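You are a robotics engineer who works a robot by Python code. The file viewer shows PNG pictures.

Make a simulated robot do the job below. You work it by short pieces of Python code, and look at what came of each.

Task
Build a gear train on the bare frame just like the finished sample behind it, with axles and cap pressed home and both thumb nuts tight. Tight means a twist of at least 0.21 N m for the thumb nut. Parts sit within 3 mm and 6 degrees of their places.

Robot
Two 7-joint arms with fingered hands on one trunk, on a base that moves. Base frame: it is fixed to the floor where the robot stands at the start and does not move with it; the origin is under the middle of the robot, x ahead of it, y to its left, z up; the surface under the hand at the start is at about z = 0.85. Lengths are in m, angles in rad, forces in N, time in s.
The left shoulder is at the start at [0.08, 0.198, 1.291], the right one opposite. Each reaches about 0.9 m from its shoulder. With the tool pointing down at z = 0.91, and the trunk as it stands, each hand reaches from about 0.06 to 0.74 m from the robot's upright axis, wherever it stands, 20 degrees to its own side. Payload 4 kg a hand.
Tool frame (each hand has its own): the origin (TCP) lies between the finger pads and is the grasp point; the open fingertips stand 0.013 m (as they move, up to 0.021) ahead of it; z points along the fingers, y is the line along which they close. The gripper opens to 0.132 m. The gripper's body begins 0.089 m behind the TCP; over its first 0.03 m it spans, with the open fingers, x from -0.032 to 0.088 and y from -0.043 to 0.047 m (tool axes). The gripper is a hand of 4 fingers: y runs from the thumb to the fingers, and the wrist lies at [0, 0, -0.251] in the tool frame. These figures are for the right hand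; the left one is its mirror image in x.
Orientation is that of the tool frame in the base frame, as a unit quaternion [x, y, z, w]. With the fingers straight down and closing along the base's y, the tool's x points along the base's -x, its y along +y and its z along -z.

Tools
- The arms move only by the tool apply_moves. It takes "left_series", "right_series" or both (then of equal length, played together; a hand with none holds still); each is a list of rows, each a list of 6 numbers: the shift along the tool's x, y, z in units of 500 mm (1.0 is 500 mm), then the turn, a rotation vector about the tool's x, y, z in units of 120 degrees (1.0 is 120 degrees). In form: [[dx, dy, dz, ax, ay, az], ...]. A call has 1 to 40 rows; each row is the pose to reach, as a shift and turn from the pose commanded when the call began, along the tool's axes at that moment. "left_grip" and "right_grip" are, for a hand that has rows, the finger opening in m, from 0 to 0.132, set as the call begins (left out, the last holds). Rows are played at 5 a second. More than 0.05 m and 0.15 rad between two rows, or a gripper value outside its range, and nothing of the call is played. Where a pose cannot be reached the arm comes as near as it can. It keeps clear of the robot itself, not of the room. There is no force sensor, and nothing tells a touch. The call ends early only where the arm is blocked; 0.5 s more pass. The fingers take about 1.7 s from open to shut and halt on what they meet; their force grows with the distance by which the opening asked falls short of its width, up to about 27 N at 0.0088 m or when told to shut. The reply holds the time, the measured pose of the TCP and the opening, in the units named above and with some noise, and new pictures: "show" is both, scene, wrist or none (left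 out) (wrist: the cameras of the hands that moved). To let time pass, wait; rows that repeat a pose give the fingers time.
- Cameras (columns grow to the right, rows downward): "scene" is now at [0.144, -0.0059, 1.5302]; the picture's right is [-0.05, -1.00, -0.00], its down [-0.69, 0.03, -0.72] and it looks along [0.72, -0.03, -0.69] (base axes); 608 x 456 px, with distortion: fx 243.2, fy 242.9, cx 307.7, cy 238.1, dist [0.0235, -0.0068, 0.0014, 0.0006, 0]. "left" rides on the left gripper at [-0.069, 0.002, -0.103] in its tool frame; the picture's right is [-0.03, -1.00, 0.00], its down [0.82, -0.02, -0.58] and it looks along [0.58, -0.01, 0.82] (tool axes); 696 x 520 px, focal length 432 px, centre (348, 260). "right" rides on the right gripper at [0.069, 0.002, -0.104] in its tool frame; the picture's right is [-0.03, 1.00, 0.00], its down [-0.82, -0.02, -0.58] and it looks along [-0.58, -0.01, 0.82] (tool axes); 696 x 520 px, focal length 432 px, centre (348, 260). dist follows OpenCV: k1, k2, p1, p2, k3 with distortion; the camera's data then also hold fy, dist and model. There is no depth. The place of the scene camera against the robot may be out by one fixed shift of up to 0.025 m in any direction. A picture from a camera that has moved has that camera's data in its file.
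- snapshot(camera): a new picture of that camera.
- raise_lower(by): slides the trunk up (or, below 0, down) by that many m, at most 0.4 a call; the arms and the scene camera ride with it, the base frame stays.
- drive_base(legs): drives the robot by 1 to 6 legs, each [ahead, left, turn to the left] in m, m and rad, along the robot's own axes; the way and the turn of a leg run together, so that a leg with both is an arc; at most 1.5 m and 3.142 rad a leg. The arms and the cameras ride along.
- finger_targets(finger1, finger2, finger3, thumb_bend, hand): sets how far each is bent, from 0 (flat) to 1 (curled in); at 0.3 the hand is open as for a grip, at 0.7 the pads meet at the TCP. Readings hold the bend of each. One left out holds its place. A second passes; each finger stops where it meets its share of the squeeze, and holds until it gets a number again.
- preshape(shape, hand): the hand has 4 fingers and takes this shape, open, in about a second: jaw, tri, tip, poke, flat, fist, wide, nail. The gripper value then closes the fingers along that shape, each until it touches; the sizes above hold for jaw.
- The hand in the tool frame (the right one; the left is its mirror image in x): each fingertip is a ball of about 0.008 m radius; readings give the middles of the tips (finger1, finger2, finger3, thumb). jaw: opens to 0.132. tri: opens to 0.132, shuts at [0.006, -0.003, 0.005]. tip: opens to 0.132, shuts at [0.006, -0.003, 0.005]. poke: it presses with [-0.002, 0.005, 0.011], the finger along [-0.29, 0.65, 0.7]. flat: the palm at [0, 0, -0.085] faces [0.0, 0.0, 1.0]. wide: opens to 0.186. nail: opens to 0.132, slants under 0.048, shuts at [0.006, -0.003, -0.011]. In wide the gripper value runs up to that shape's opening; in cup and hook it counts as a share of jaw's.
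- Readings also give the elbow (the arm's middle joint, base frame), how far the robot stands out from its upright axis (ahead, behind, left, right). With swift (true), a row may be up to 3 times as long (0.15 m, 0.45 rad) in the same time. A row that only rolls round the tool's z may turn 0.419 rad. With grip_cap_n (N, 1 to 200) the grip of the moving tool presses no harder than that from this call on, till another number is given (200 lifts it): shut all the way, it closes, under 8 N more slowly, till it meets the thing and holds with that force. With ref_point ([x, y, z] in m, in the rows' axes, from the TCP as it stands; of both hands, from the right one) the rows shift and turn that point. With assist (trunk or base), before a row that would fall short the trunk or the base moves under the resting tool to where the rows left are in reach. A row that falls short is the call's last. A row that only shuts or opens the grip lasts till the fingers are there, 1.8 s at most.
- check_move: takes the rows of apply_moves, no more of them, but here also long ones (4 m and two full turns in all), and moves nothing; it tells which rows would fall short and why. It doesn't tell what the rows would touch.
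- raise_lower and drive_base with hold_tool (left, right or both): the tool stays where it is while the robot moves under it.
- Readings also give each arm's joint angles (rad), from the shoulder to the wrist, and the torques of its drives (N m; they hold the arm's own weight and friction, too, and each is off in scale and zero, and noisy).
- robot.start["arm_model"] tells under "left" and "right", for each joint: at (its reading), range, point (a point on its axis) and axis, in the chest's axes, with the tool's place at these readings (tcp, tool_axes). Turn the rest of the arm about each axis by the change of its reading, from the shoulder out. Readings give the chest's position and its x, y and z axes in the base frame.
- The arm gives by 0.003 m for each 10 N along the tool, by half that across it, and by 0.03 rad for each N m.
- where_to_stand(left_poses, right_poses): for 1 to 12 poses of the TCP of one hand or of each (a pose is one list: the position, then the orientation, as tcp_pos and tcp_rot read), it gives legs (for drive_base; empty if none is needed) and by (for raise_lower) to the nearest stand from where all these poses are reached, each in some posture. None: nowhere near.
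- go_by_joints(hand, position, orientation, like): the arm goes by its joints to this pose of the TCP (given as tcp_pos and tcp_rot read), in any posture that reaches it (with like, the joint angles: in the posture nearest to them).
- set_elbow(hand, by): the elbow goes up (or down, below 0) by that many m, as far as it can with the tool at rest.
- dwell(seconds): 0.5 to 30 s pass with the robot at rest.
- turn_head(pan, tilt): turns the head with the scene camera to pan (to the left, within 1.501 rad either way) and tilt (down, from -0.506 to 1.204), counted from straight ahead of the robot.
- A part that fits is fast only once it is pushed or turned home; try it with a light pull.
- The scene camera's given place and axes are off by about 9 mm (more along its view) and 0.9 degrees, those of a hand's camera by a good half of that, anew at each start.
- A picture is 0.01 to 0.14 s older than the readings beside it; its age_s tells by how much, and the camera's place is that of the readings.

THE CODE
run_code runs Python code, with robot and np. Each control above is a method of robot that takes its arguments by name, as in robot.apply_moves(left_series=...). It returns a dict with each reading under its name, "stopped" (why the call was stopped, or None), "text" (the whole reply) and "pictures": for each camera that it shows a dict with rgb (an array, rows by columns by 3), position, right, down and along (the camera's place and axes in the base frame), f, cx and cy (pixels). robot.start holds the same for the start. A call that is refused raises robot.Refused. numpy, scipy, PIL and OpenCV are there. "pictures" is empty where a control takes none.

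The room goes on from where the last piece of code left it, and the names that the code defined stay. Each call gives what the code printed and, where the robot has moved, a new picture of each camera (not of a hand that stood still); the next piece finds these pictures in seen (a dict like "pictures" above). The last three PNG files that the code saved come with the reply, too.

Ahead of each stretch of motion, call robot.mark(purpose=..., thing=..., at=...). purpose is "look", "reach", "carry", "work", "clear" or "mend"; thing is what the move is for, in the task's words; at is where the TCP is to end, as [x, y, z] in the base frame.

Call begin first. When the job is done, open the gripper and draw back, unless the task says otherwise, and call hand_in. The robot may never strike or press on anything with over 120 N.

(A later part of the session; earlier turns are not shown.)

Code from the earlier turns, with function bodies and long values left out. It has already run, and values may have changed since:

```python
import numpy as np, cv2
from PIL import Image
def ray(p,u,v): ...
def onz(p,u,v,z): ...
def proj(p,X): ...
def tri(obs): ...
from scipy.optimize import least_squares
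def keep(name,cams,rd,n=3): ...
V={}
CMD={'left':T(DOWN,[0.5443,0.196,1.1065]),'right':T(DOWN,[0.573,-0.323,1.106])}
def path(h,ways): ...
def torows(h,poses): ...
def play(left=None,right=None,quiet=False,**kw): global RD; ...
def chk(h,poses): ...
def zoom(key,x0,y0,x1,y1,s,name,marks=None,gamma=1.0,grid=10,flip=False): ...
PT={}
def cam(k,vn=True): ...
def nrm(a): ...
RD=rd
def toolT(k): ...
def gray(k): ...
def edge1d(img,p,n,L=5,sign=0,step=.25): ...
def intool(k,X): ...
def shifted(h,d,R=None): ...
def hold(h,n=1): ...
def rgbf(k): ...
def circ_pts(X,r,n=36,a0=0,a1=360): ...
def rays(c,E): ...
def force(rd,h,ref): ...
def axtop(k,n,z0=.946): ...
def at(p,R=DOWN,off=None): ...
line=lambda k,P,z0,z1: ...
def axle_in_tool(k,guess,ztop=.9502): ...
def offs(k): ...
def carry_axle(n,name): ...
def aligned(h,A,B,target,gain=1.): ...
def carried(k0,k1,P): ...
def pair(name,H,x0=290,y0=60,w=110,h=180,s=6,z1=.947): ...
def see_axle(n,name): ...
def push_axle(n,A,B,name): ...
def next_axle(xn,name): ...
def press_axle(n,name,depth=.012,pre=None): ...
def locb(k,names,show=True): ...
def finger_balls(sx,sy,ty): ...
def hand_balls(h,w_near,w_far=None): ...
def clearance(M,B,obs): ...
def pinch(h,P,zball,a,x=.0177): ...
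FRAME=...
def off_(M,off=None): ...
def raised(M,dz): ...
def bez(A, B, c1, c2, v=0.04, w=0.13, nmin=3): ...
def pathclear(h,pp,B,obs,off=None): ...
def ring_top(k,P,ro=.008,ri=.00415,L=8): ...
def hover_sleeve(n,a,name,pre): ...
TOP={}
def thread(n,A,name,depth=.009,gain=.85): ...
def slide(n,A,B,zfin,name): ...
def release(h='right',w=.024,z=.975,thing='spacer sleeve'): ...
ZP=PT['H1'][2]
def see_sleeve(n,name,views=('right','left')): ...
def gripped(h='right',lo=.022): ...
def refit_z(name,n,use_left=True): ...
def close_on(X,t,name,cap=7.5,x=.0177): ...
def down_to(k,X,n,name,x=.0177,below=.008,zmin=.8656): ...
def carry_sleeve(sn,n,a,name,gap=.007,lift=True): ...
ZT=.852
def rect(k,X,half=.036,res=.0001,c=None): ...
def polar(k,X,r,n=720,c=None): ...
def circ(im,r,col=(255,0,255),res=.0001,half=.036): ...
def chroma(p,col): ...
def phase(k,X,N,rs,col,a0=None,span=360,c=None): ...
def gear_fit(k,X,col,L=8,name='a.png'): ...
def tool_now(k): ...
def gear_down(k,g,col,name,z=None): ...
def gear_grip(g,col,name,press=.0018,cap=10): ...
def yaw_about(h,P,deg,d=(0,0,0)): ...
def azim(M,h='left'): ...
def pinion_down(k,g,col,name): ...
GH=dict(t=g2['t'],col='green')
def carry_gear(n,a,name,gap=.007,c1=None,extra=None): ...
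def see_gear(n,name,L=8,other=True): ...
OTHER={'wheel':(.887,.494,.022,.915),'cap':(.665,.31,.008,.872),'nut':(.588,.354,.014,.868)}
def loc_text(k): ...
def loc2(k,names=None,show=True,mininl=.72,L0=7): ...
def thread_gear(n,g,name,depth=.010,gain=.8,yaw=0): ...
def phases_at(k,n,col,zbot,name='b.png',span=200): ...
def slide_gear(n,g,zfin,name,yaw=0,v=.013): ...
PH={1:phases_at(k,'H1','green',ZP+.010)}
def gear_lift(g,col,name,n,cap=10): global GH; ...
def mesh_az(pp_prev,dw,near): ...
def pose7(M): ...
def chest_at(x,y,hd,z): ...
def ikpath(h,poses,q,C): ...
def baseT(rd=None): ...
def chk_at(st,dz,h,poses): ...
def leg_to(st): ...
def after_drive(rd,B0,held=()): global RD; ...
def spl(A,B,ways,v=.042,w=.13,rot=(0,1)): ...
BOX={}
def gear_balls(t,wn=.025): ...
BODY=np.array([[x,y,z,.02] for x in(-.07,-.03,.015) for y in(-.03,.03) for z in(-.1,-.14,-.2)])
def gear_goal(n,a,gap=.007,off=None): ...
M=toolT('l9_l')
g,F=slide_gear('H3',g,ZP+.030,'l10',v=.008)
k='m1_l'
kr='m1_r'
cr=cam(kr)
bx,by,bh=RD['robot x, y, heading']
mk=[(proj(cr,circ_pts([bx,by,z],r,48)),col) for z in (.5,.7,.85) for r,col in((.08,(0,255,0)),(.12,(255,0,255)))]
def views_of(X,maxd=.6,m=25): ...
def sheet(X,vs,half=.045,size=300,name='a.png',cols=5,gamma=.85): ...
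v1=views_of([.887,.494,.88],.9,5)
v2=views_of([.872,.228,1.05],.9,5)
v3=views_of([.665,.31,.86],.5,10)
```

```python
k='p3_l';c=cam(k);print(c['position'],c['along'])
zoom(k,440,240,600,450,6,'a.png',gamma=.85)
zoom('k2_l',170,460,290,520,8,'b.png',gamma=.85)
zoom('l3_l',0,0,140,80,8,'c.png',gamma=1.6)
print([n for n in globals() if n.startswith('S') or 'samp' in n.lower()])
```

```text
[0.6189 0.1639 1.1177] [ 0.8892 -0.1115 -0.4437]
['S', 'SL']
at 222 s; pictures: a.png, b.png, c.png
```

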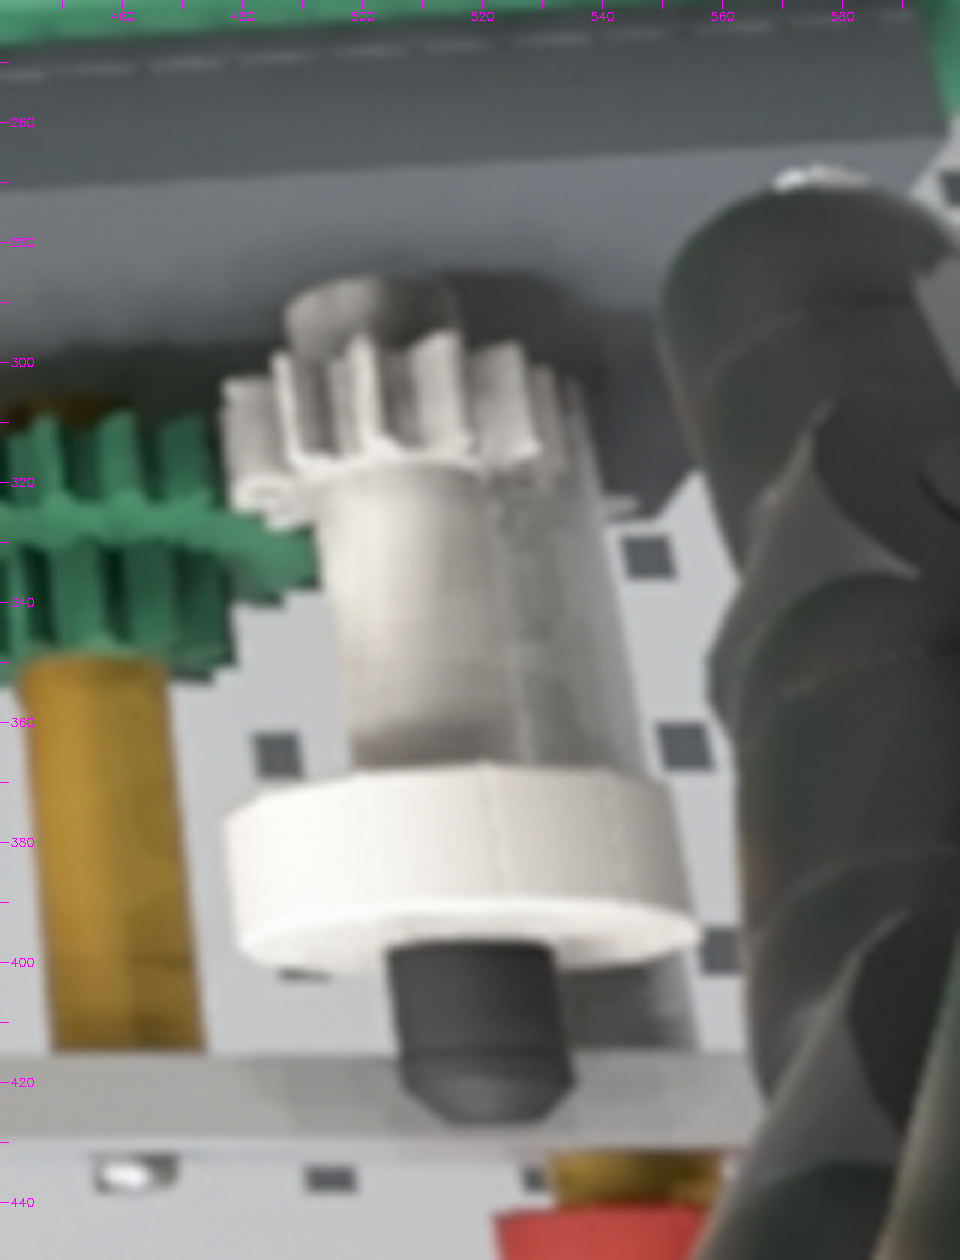

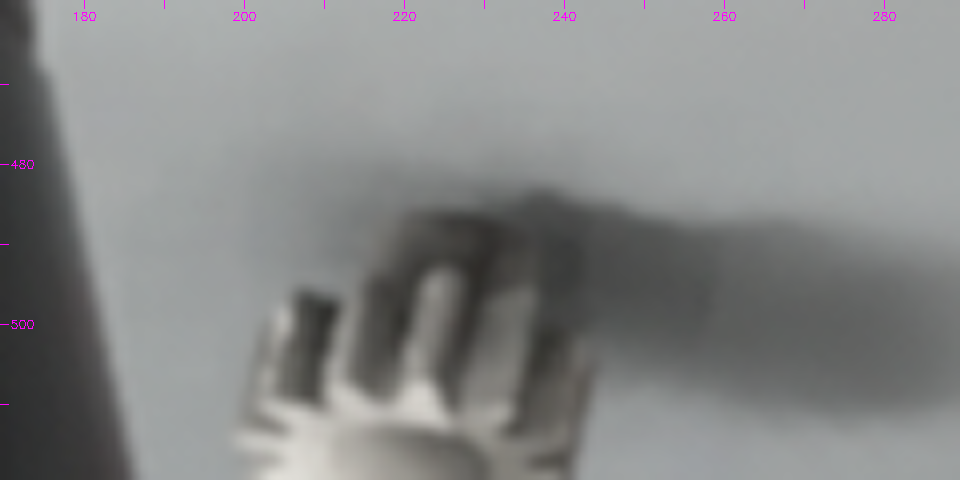

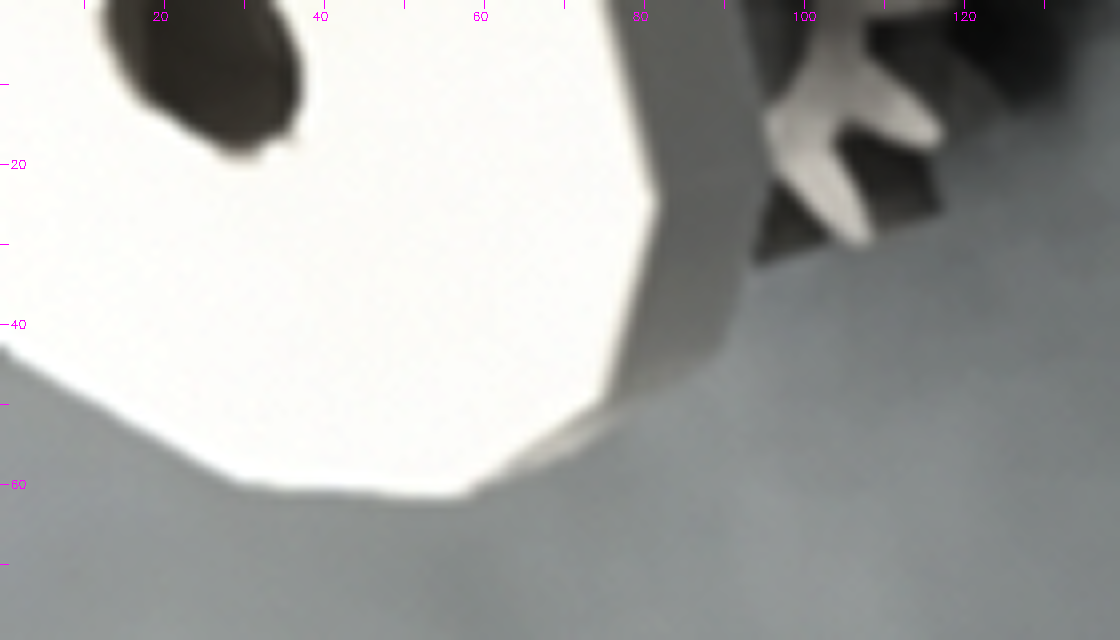

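```python
k='p3_l';c=cam(k)
def vline(c,u,v,xy):
    d=ray(c,u,v);o=np.array(c['position']);s=(np.array(xy)-o[:2])@d[:2]/(d[:2]@d[:2]);return o+s*d
def rad(c,u0,v0,u1,v1,xy): return nrm(vline(c,u0,v0,xy)-vline(c,u1,v1,xy))/2
xy=np.array([.8765,.235])
P0=vline(c,501.5,293,xy);print('hub bottom',P0,rad(c,487,293,516,293,xy))
for nm,a in dict(pin_bot=(476.5,305,535,304),pin_top=(478,323,538,322),neck=(496,340,524,340),disc_bot=(477,377,552,374),disc_top=(479.5,397,556,394.5),cap_bot=(504,399,532,398),cap_sh=(506.5,419,535.5,419),cap_top=(513,426,529,426)).items():
    P=vline(c,(a[0]+a[2])/2,(a[1]+a[3])/2,xy);print(nm,P,round((P[2]-P0[2])*1000,1),round(rad(c,*a,xy)*1000,1))
xy1=xy+(TOP['H1']-PT['PIN'])[:2]
print('sleeve',vline(c,455,351,xy1)-P0,rad(c,443,355,467,355,xy1),'bridge underside',vline(c,460,415,xy1-[.0125,0])-P0,vline(c,460,429.5,xy1-[.0125,0])-P0)
# loose handwheel
c3=cam('l3_l');cs=cam('m1_s');print(tri([(c3,25,5),(cs,179.2,334.8)]));
for z in(.910,.912,.914): print(z,onz(c3,25,5,z),[np.round(onz(c3,u,v,z)-onz(c3,25,5,z),4)[:2] for u,v in((81.5,25),(75.5,49.5),(57,61.5),(29.5,60))])
c2=cam('k2_l');print('hub',onz(c2,227,492,ZT),onz(c2,221,516,ZT+.019))
ca=cam('a8_r');cb=cam('a1_l');zoom('a8_r',590,230,660,290,12,'a.png');zoom('a1_l',390,80,450,140,12,'b.png');zoom('m1_r',245,375,285,410,20,'c.png')
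```

```text
hub bottom [0.8782 0.228  1.0152] 0.00849839463670031
pin_bot [0.8779 0.2294 1.0229] 7.8 16.8
pin_top [0.878  0.2291 1.0344] 19.2 16.9
neck [0.8781 0.2287 1.0451] 30.0 7.8
disc_bot [0.8782 0.2283 1.0658] 50.6 20.0
disc_top [0.8782 0.2284 1.0769] 61.8 20.0
cap_bot [0.8782 0.2283 1.0784] 63.2 7.3
cap_sh [0.8782 0.2282 1.0892] 74.0 7.4
cap_top [0.8783 0.2277 1.0928] 77.6 4.1
sleeve [ 0.0302 -0.0278  0.0283] 0.007694212439766906 bridge underside [ 0.018  -0.03    0.0699] [ 0.0181 -0.0307  0.078 ]
(array([0.8864, 0.4914, 0.9158]), [array([-2. , -3.1]), array([ 0.3, -0.2])])
0.91 [0.8831 0.4896 0.91  ] [array([ 0.0194, -0.0051]), array([ 0.0146, -0.0141]), array([ 0.0059, -0.0193]), array([-0.0049, -0.0196])]
0.912 [0.8844 0.4899 0.912 ] [array([ 0.0192, -0.005 ]), array([ 0.0145, -0.014 ]), array([ 0.0059, -0.0191]), array([-0.0049, -0.0194])]
0.914 [0.8857 0.4902 0.914 ] [array([ 0.019, -0.005]), array([ 0.0143, -0.0138]), array([ 0.0058, -0.0189]), array([-0.0048, -0.0192])]
hub [0.8815 0.4916 0.852 ] [0.8773 0.4935 0.871 ]
at 222 s; pictures: a.png, b.png, c.png
```

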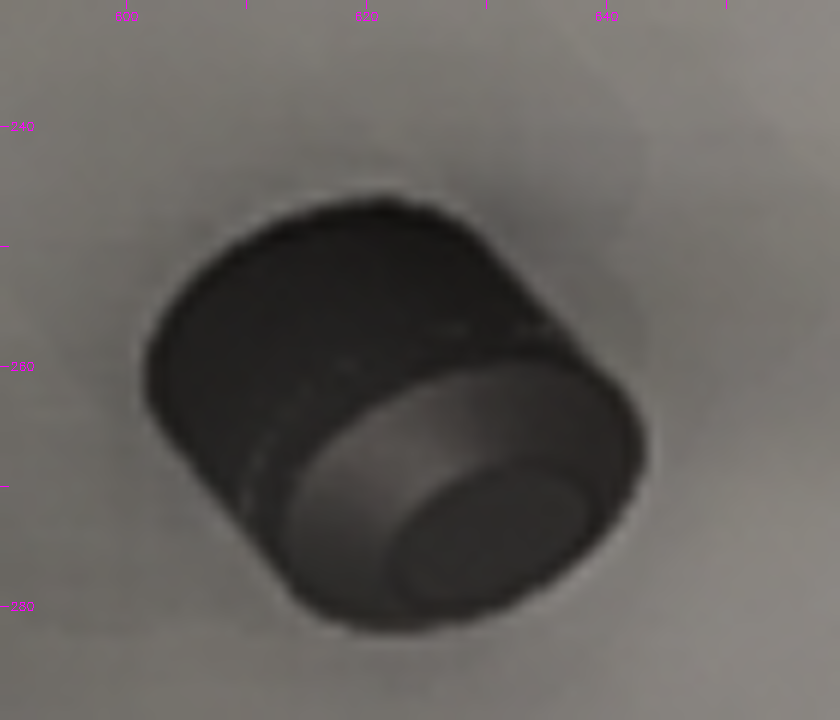

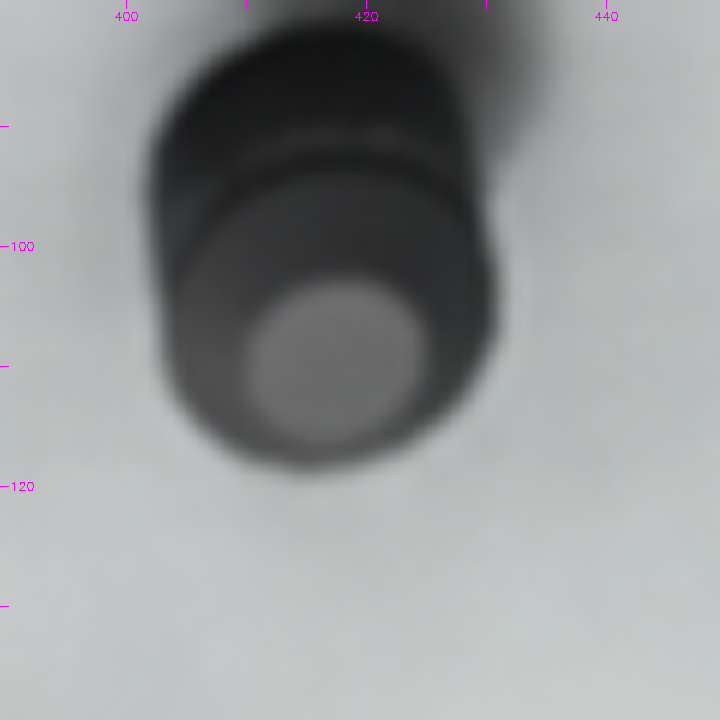

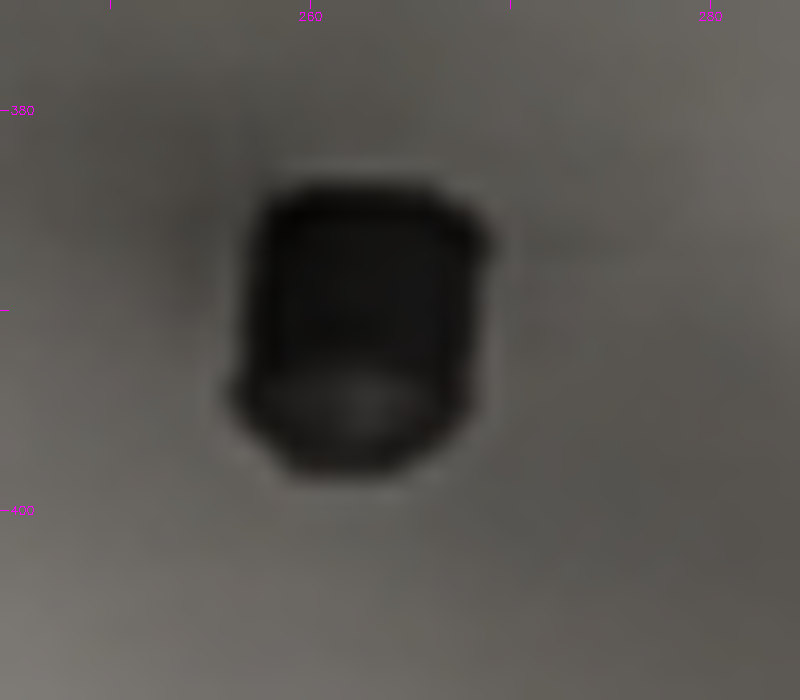

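```python
HW=onz(c3,25,5,.9135);print(HW)
for u,v in((117,16.5),(107,29.5)):
    d=onz(c3,u,v,ZT+.019)-HW;print(d,np.degrees(np.arctan2(d[1],d[0]))%30,nrm(d[:2]))
print(phases_at('m1_l','H1','green',ZP+.010,name='d.png',span=360),phases_at('l8_l','H1','green',ZP+.010,name='e.png',span=360),phases_at('l1_l','H1','green',ZP+.010,name='f.png',span=360))
PINXY=PT['TP'][:2].copy()
obs={k:v for k,v in FRAME.items() if k not in('PIN',)}
for a in list(range(-195,-160,5))+list(range(-120,-92,3)):
    M=pinch('left',PINXY,ZP+.0555,a)
    print(a,[clearance(raised(M,dz),hand_balls('left',w,wf),obs) for dz,w,wf in((0,.037,0),(0,.046,.046),(.012,.046,.046))])
for a in (-106,-180):
    print(a);chk('left',[pinch('left',(.72,.35),1.03,(a-20)/2),pinch('left',HW,.95,a),pinch('left',HW,.907,a),pinch('left',(.72,.37),1.02,a),pinch('left',PINXY,1.0,a),pinch('left',PINXY,.92,a)])
```

```text
[0.8854 0.4901 0.9135]
[ 0.0136 -0.0072 -0.0425] 1.9065551167165289 0.015371358302120847
[ 0.0077 -0.0131 -0.0425] 0.4126289213558323 0.015161073390180003
green wheel phase 14.7 (2.9) pinion phase 5.2 (3.5)
green wheel phase 14.7 (2.9) pinion phase 5.1 (3.3)
green wheel phase 14.4 (4.6) pinion phase 5.7 (6.3)
(np.float64(14.698773040696318), np.float64(5.244932125071636)) (np.float64(14.68141804329578), np.float64(5.095843966849228)) (np.float64(14.447178173867098), np.float64(5.66056769136138))
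-195 [(0.0060999999999999995, 'PL'), (0.0068, 'PL'), (0.0068, 'PL')]
-190 [(0.0085, 'PL'), (0.009300000000000001, 'PL'), (0.009300000000000001, 'PL')]
-185 [(0.0107, 'PL'), (0.0119, 'PL'), (0.0119, 'PL')]
-180 [(0.0129, 'PL'), (0.0144, 'PL'), (0.0144, 'PL')]
-175 [(0.015099999999999999, 'PL'), (0.016300000000000002, 'H1'), (0.016300000000000002, 'H1')]
-170 [(0.0129, 'H1'), (0.0134, 'H1'), (0.0134, 'H1')]
-165 [(0.009800000000000001, 'H1'), (0.010199999999999999, 'H1'), (0.010199999999999999, 'H1')]
-120 [(-0.0046, 'H1'), (-0.0040999999999999995, 'H1'), (-0.0040999999999999995, 'H1')]
-117 [(-0.0025, 'H1'), (-0.002, 'H1'), (-0.002, 'H1')]
-114 [(-0.0003, 'H1'), (0.0002, 'H1'), (0.0002, 'H1')]
-111 [(0.0018, 'H1'), (0.0023, 'H1'), (0.0023, 'H1')]
-108 [(0.0038, 'H1'), (0.0043, 'H1'), (0.0043, 'H1')]
-105 [(0.005900000000000001, 'H1'), (0.005, 'H1'), (0.005, 'H1')]
-102 [(0.0040999999999999995, 'H1'), (0.0032, 'H1'), (0.0032, 'H1')]
-99 [(0.002, 'H1'), (0.0015, 'H1'), (0.0015, 'H1')]
-96 [(0.0001, 'H1'), (-0.0002, 'H1'), (-0.0002, 'H1')]
-93 [(-0.002, 'H1'), (-0.0017, 'H1'), (-0.0017, 'H1')]
-106
every row is in reach
left fingertips at the last pose, as now bent (base frame): [[0.526, 0.214, 0.92], [0.517, 0.179, 0.92], [0.563, 0.165, 0.92], [0.574, 0.2, 0.92]]
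-180
left hand would fall short: row 4 (row 4: the arm would meet the robot's body; short by 0.093 m and 0.0 rad; another posture of the arm reaches the last pose; with assist the robot looks for a place from which the rows are in reach)
left fingertips at the last pose, as now bent (base frame): [[0.55, 0.231, 0.92], [0.514, 0.23, 0.92], [0.514, 0.182, 0.92], [0.55, 0.181, 0.92]]
at 222 s; pictures: scene, d.png, e.png, f.png
```

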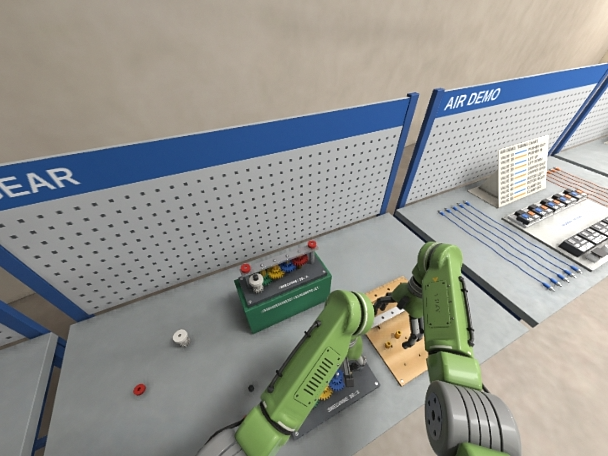

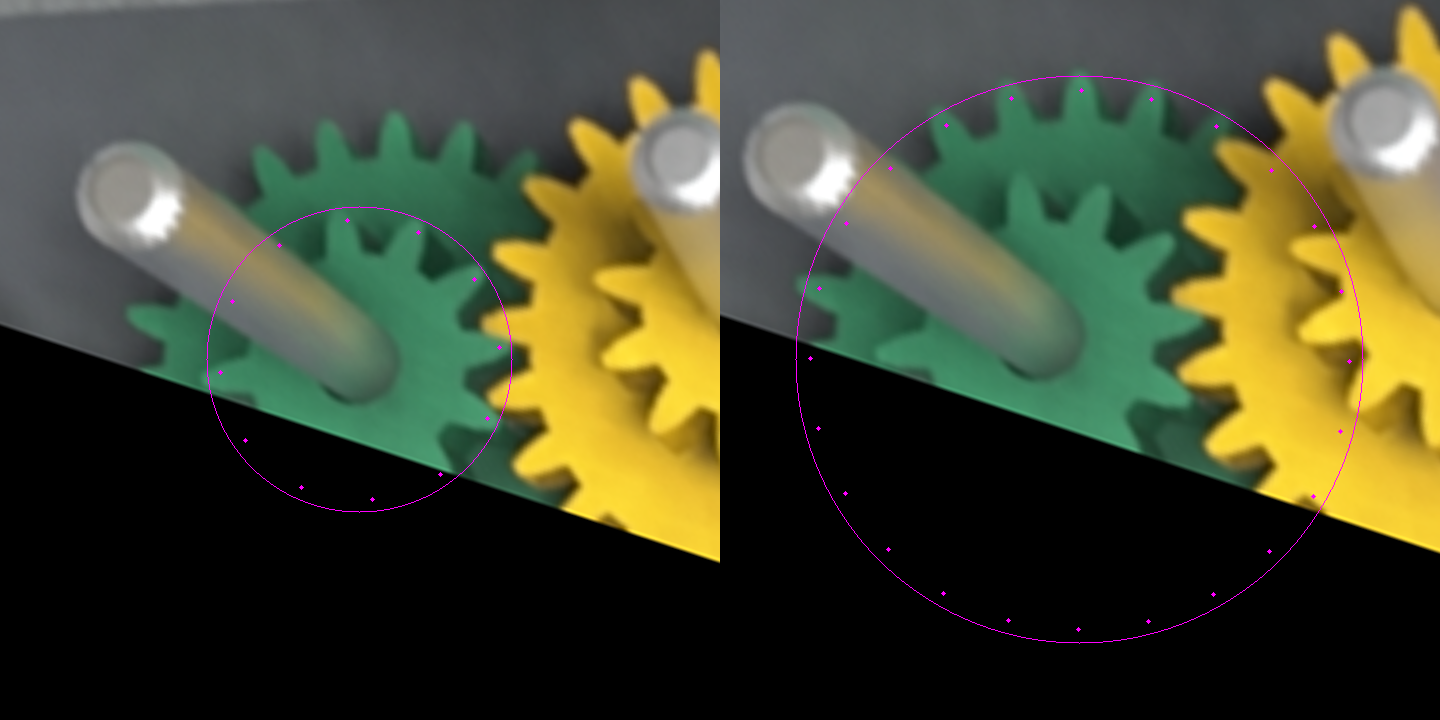

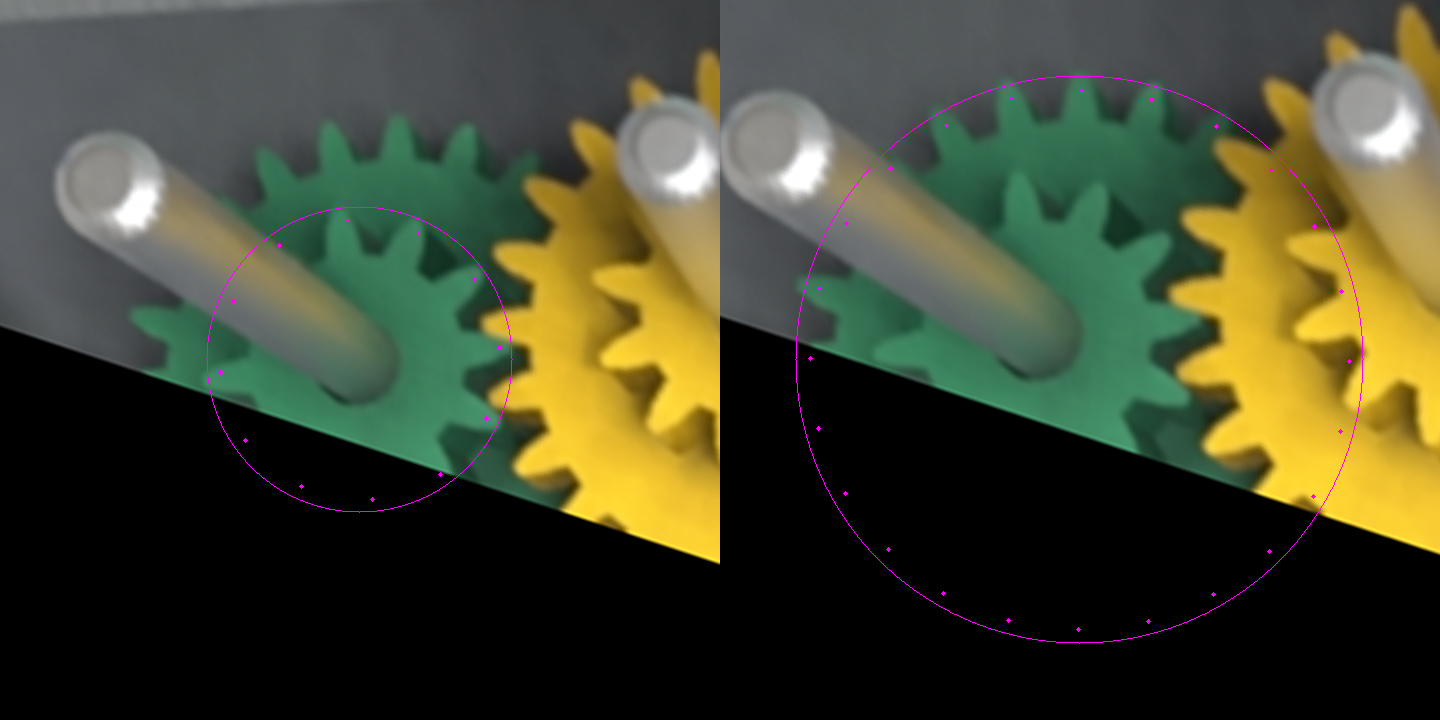

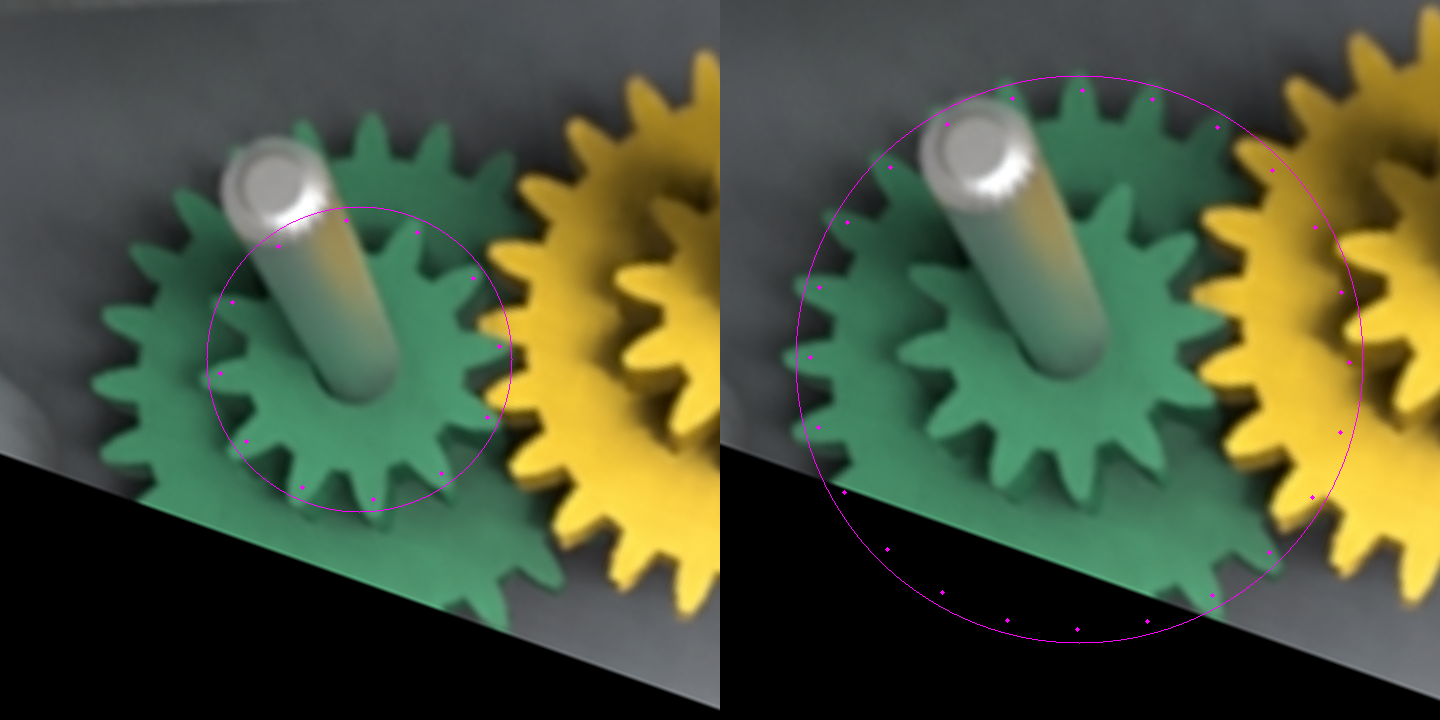

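```python
OFFL=np.array([-.002,0,0.])
G=off_(pinch('left',HW,.937,-89),OFFL);robot.mark(purpose='reach',thing='handwheel',at=list(G[:3,3]-[0,0,.03]))
pp=spl(CMD['left'],G,[(.70,.29,1.015),(.85,.45,.99)],v=.045)
Bs=np.vstack([hand_balls('left',.055),BODY]);OTHER['wheel']=(HW[0],HW[1],.02,.9135)
print([pathclear('left',pp,Bs,o,OFFL) for o in (FRAME,OTHER,BOX)]);print([np.round(p[:3,3],3).tolist() for p in pp])
r=robot.check_move(left_series=torows('left',pp))['text'];assert 'every row' in r,r
assert min(pathclear('left',pp,Bs,o,OFFL)[0] for o in (FRAME,OTHER,BOX))>.012
rd=play(left=pp,left_grip=.055)
keep('m2',['left'],RD);k='m2_l';zoom(k,200,40,500,300,4,'a.png',marks=[(proj(cam(k),circ_pts(HW,.0197,12,16,376)),(255,0,255)),(proj(cam(k),circ_pts(HW-[0,0,.0425],.0153,12,1,361)),(0,255,0))],gamma=1.3)
```

```text
[(0.03, 'H2', 0), (0.0201, 'wheel', 12), (0.073, 'box0_13', 7)]
[[0.616, 0.115, 0.99], [0.631, 0.154, 0.997], [0.646, 0.193, 1.004], [0.664, 0.231, 1.009], [0.685, 0.268, 1.013], [0.709, 0.303, 1.016], [0.735, 0.336, 1.016], [0.763, 0.368, 1.014], [0.793, 0.398, 1.01], [0.823, 0.427, 1.003], [0.853, 0.453, 0.988], [0.879, 0.469, 0.958], [0.888, 0.472, 0.942]]
t=226.1 left pos [0.885  0.4717 0.9429] err mm [-2.7 -0.7  0.9] rot err deg [ 0.  -0.   0.3] grip 0.0552 stop None
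    q [0.393, -0.079, 1.059, 0.691, 2.452, 2.051, -0.705] tau [-0.33, 12.47, 13.74, 6.3, -0.14, -0.17, 0.07]
at 226 s; pictures: scene, left, a.png
```

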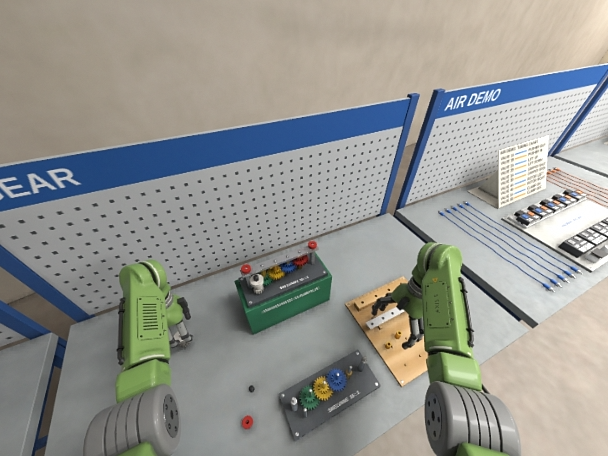

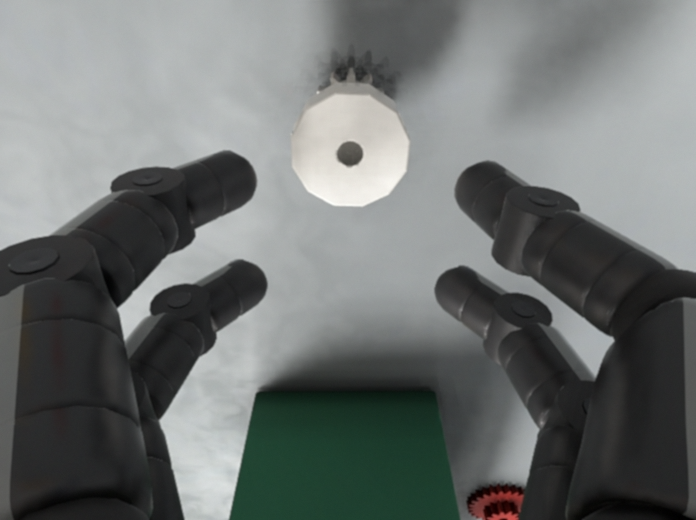

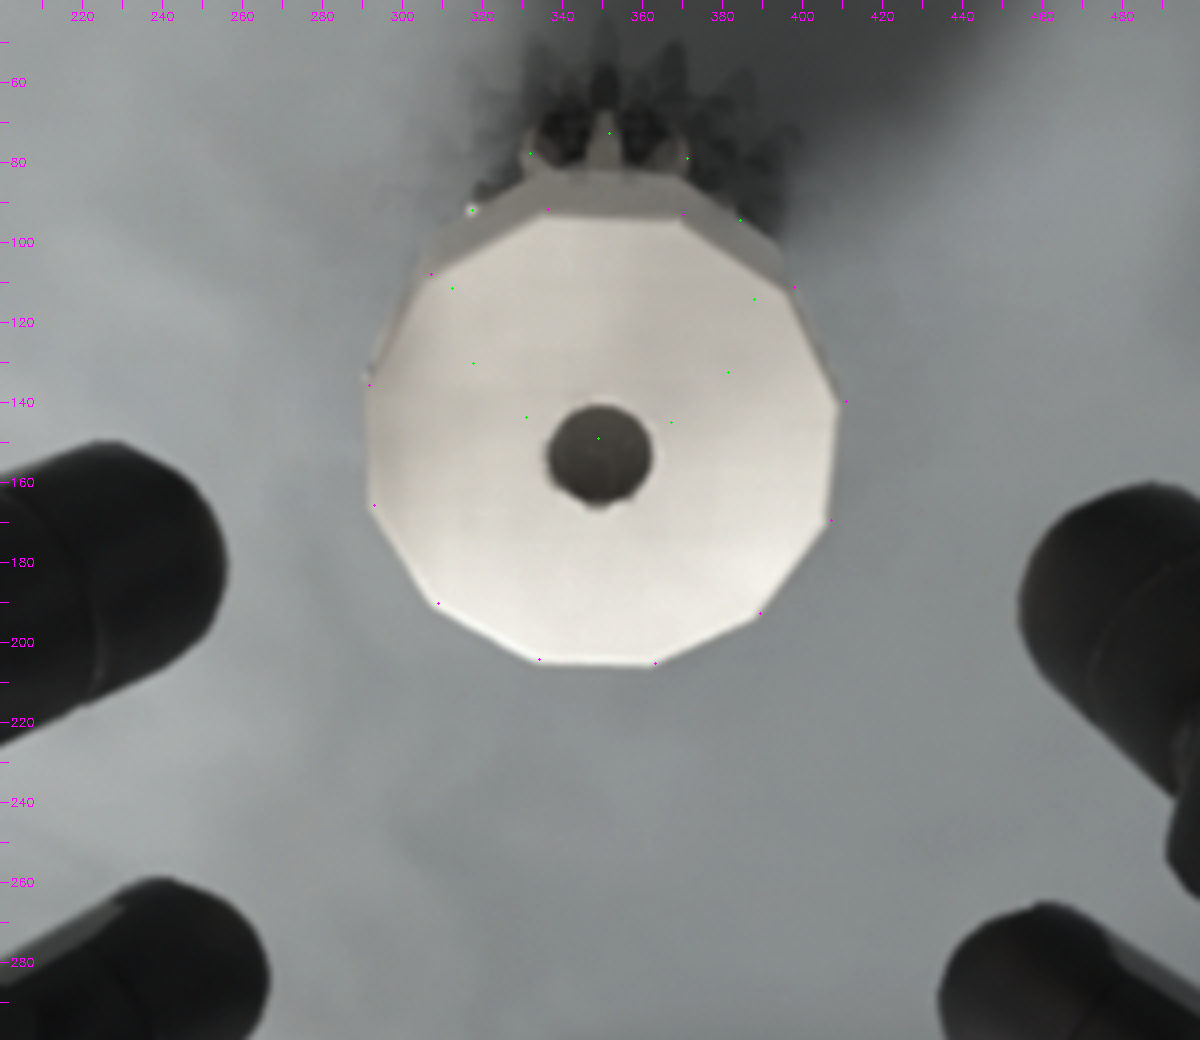

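```python
def poly_fit(k,X,R,ph,N=12,L=5,c=None,img=None,sign=0,thr=3,free=True):
    # top face of a regular N-gon (circumradius R, flats' normals at ph): centre, phase, radius
    c=c or cam(k);g=img if img is not None else (gray(k) if sign else rgbf(k));X=np.array(X,float);H,W=g.shape[:2];ap=R*np.cos(np.pi/N);hs=R*np.sin(np.pi/N);ap0=ap
    for LL in (L,max(2,L/2),2):
        E=[];I=[]
        for i in range(N):
            t=np.radians(ph+360/N*i);n=np.array([np.cos(t),np.sin(t),0]);s=np.array([-n[1],n[0],0])
            for f in(-.6,-.2,.2,.6):
                P=X+n*ap+s*hs*f;q,q2,q3=proj(c,[P,P+s*.001,P+n*.001]);tt=(q2-q)/nrm(q2-q);nn=np.array([tt[1],-tt[0]]);nn*=np.sign(nn@(q3-q))
                if not(3<q[0]<W-4 and 3<q[1]<H-4): continue
                p,s_=edge1d(g,q,nn,LL,sign)
                if s_>thr: E.append(p);I.append(i)
        Q=np.array([onz(c,*p,X[2])[:2] for p in E]);I=np.array(I)
        def f(x):
            t=np.radians(x[2]+360/N*I);return np.r_[((Q-x[:2])*np.c_[np.cos(t),np.sin(t)]).sum(1)-x[3],(x[3]-ap0)*(.2 if free else 30)]*1000
        o=least_squares(f,np.r_[X[:2],ph,ap],loss='cauchy',f_scale=.12,x_scale=[.001,.001,3,.001]);X=np.r_[o.x[:2],X[2]];ph=o.x[2];ap=o.x[3]
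    return dict(X=X,ph=ph,R=ap/np.cos(np.pi/N),inl=(np.abs(o.fun[:-1])<.3).sum()/(4*N),E=np.array(E))
k='m2_l';o=poly_fit(k,HW,.0197,1,sign=-1);print({a:o[a] for a in o if a!='E'},intool(k,o['X']),azim(toolT(k)))
print('tri',tri([(cam(k),*proj(cam(k),o['X'])[0]),(c3,25,5)]))
HW=o['X'];M=toolT(k);now=(M@[-.0178,0,0,1])[:3];d=HW-now;d[2]=HW[2]-.0065+.005-tool_now(k)[2,3];dy=(o['ph']-azim(M)+15)%30-15;print(d,dy)
assert nrm(d[:2])<.005 and abs(dy)<5
G=yaw_about('left',now,dy,d)
rd=play(left=path('left',[(raised(G,.017),dict(n=1)),(G,dict(n=2))]),left_grip=.05);print(rd['left_fingertips'])
keep('m3',['left'],RD);k='m3_l';o=poly_fit(k,HW,.0196,o['ph'],sign=-1);print({a:o[a] for a in o if a!='E'},intool(k,o['X']),azim(toolT(k)))
zoom(k,200,40,500,300,4,'a.png',marks=[(o['E'],(255,0,255))],gamma=1.2)
```

```text
{'X': array([0.8849, 0.4896, 0.9135]), 'ph': np.float64(1.0466239912919084), 'R': np.float64(0.019644031558018304), 'inl': np.float64(1.0)} [-0.0163  0.0015  0.031 ] -88.79973513148728
tri (array([0.885 , 0.4898, 0.9132]), [array([ 0.3, -0.8]), array([-0.2,  0.8])])
[-0.0014 -0.0015 -0.0318] -0.1536408772208091
t=227.2 left pos [0.884  0.4698 0.9118] err mm [-2.2 -1.1  1.6] rot err deg [-0.08  0.08 -0.04] grip 0.0491 stop None
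    q [0.387, -0.051, 0.963, 0.688, 2.506, 1.95, -0.654] tau [0.21, 12.71, 13.61, 6.84, 0.02, -0.24, 0.03]
[[-0.0184, 0.0317, 0.0045], [0.018, 0.0325, 0.0046], [0.0179, -0.0333, 0.0049], [-0.0186, -0.0332, 0.0061]]
{'X': array([0.8847, 0.4898, 0.9135]), 'ph': np.float64(0.8774084032995548), 'R': np.float64(0.019693843588404668), 'inl': np.float64(0.9583333333333334)} [-0.018   0.     -0.0012] -89.33417417481633
at 227 s; pictures: scene, left, a.png
```

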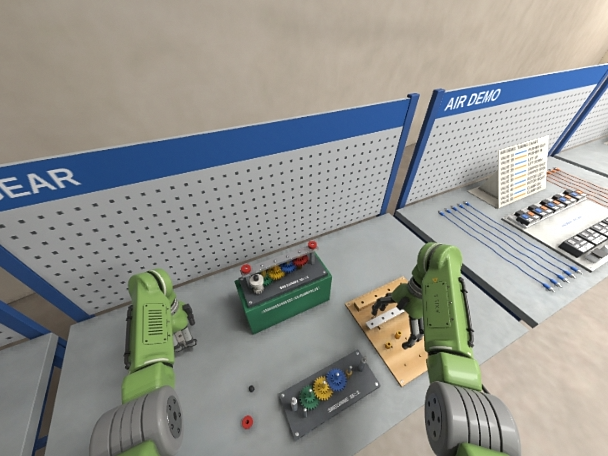

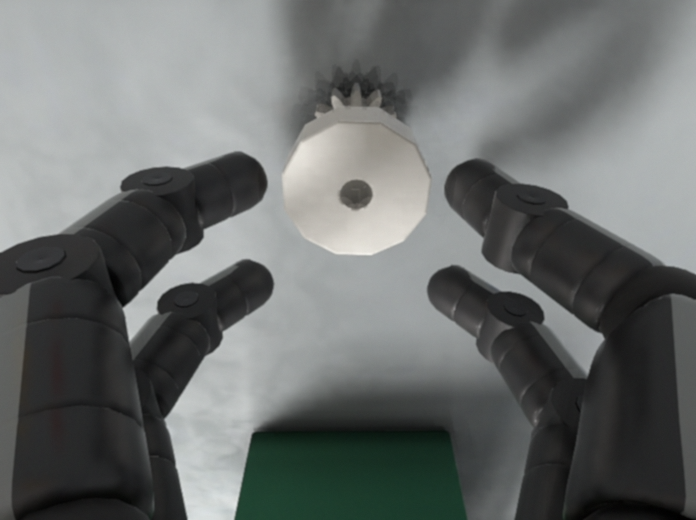

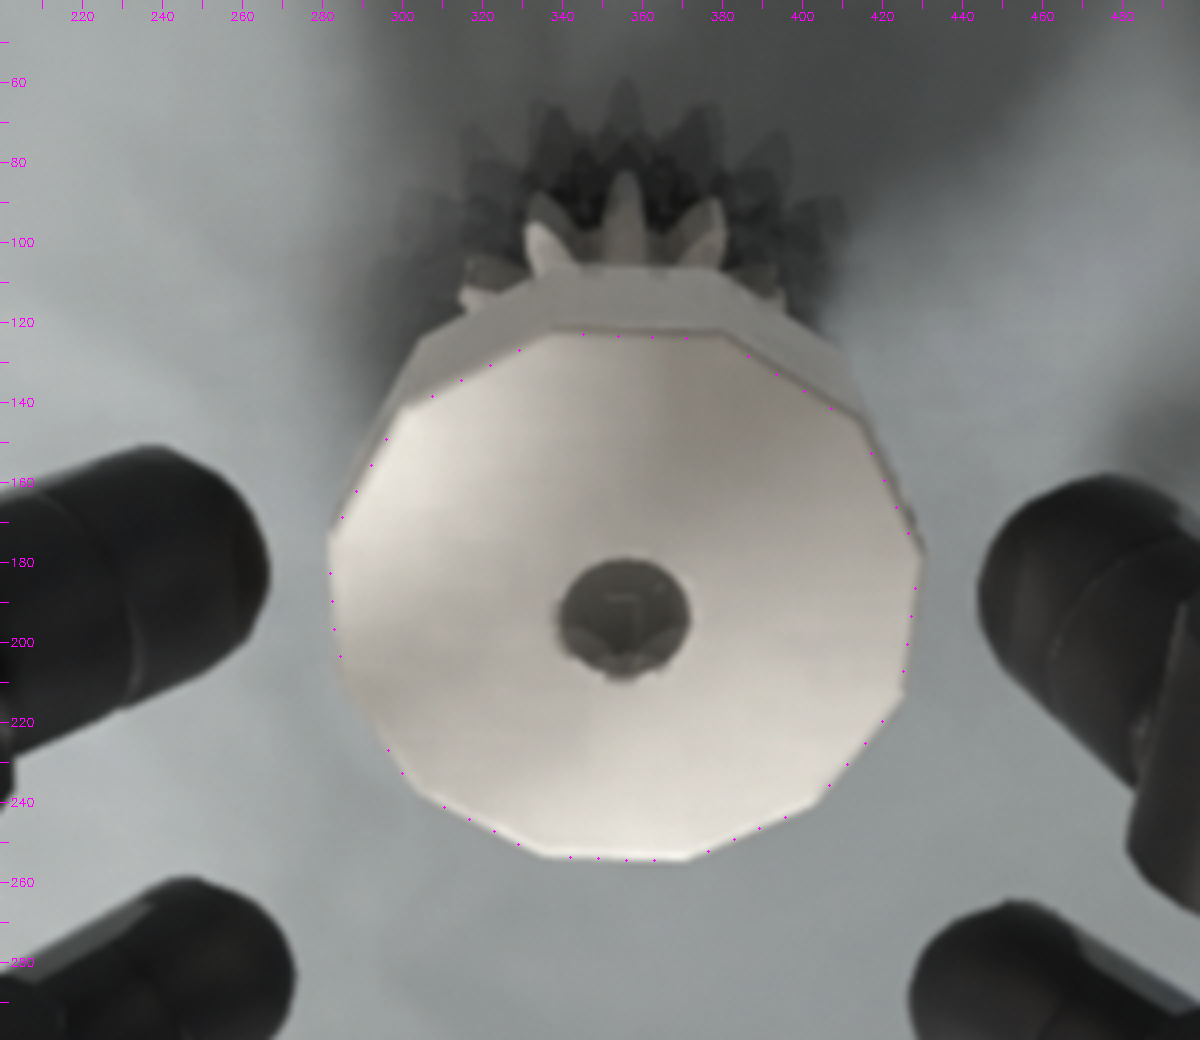

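```python
def hw_marks(k,X,ph,dv=np.array([0,0,-1.])):
    c=cam(k);return [(proj(c,circ_pts(X,.0197,12,ph+15,ph+375)),(255,0,255)),(proj(c,circ_pts(X+dv*.0425,.0153,12,ph,ph+360)),(0,255,0)),(proj(c,circ_pts(X+dv*.0535,.0153,12,ph,ph+360)),(0,255,255))]
rd=play(left=hold('left',5),left_grip=0.0,grip_cap_n=7.5);print(rd['left_fingertips'])
keep('m4',['left'],RD);k='m4_l';o=poly_fit(k,o['X'],.0197,o['ph'],sign=-1,L=6);t=intool(k,o['X']);print({a:o[a] for a in o if a!='E'},t)
zoom(k,230,60,480,280,4,'a.png',marks=hw_marks(k,o['X'],o['ph']),gamma=1.2)
if gripped('left',.045) and abs(t[0]+.018)<.0015 and o['inl']>.6:
    robot.mark(purpose='carry',thing='handwheel',at=list(pinch('left',PINXY,ZP+.0555,-106)[:3,3]))
    rd=play(left=[shifted('left',[0,0,z]) for z in (.0005,.002,.006,.014,.025)],left_grip=0.0,grip_cap_n=12);print(rd['left_fingertips'])
    keep('m5',['left'],RD);k='m5_l';o=poly_fit(k,(toolT(k)@np.r_[t,1])[:3],.0197,o['ph'],sign=-1,L=6);t=intool(k,o['X']);print({a:o[a] for a in o if a!='E'},t,azim(toolT(k)))
    zoom(k,230,60,480,280,4,'b.png',marks=hw_marks(k,o['X'],o['ph']),gamma=1.2)
```

```text
t=229.3 left pos [0.884  0.4698 0.9119] err mm [-2.2 -1.1  1.7] rot err deg [-0.08  0.08 -0.04] grip 0.0216 stop None
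    q [0.389, -0.051, 0.963, 0.688, 2.506, 1.95, -0.654] tau [0.31, 12.39, 13.35, 6.32, -0.05, -0.19, 0.07]
[[-0.019, 0.0258, 0.0048], [0.0182, 0.0052, 0.0054], [0.0192, -0.0072, 0.0049], [-0.0186, -0.025, 0.0046]]
{'X': array([0.8846, 0.4896, 0.9135]), 'ph': np.float64(1.6642623386989623), 'R': np.float64(0.019922969185545255), 'inl': np.float64(0.8541666666666666)} [-0.0178  0.0002 -0.0012]
t=230.8 left pos [0.8848 0.4702 0.9362] err mm [-1.4 -0.7  1. ] rot err deg [ 0.   -0.   -0.04] grip 0.0207 stop None
    q [0.387, -0.082, 1.068, 0.656, 2.475, 2.009, -0.686] tau [-0.05, 12.48, 13.51, 6.13, -0.13, -0.1, -0.01]
[[-0.018, 0.0239, 0.0052], [0.0175, 0.0042, 0.0047], [0.0184, -0.0068, 0.0045], [-0.0183, -0.0239, 0.0045]]
{'X': array([0.8847, 0.4877, 0.9382]), 'ph': np.float64(2.251371580366771), 'R': np.float64(0.019925977414847935), 'inl': np.float64(0.8333333333333334)} [-0.0177  0.0005 -0.0012] -89.18942529357504
at 231 s; pictures: scene, left, a.png, b.png
```

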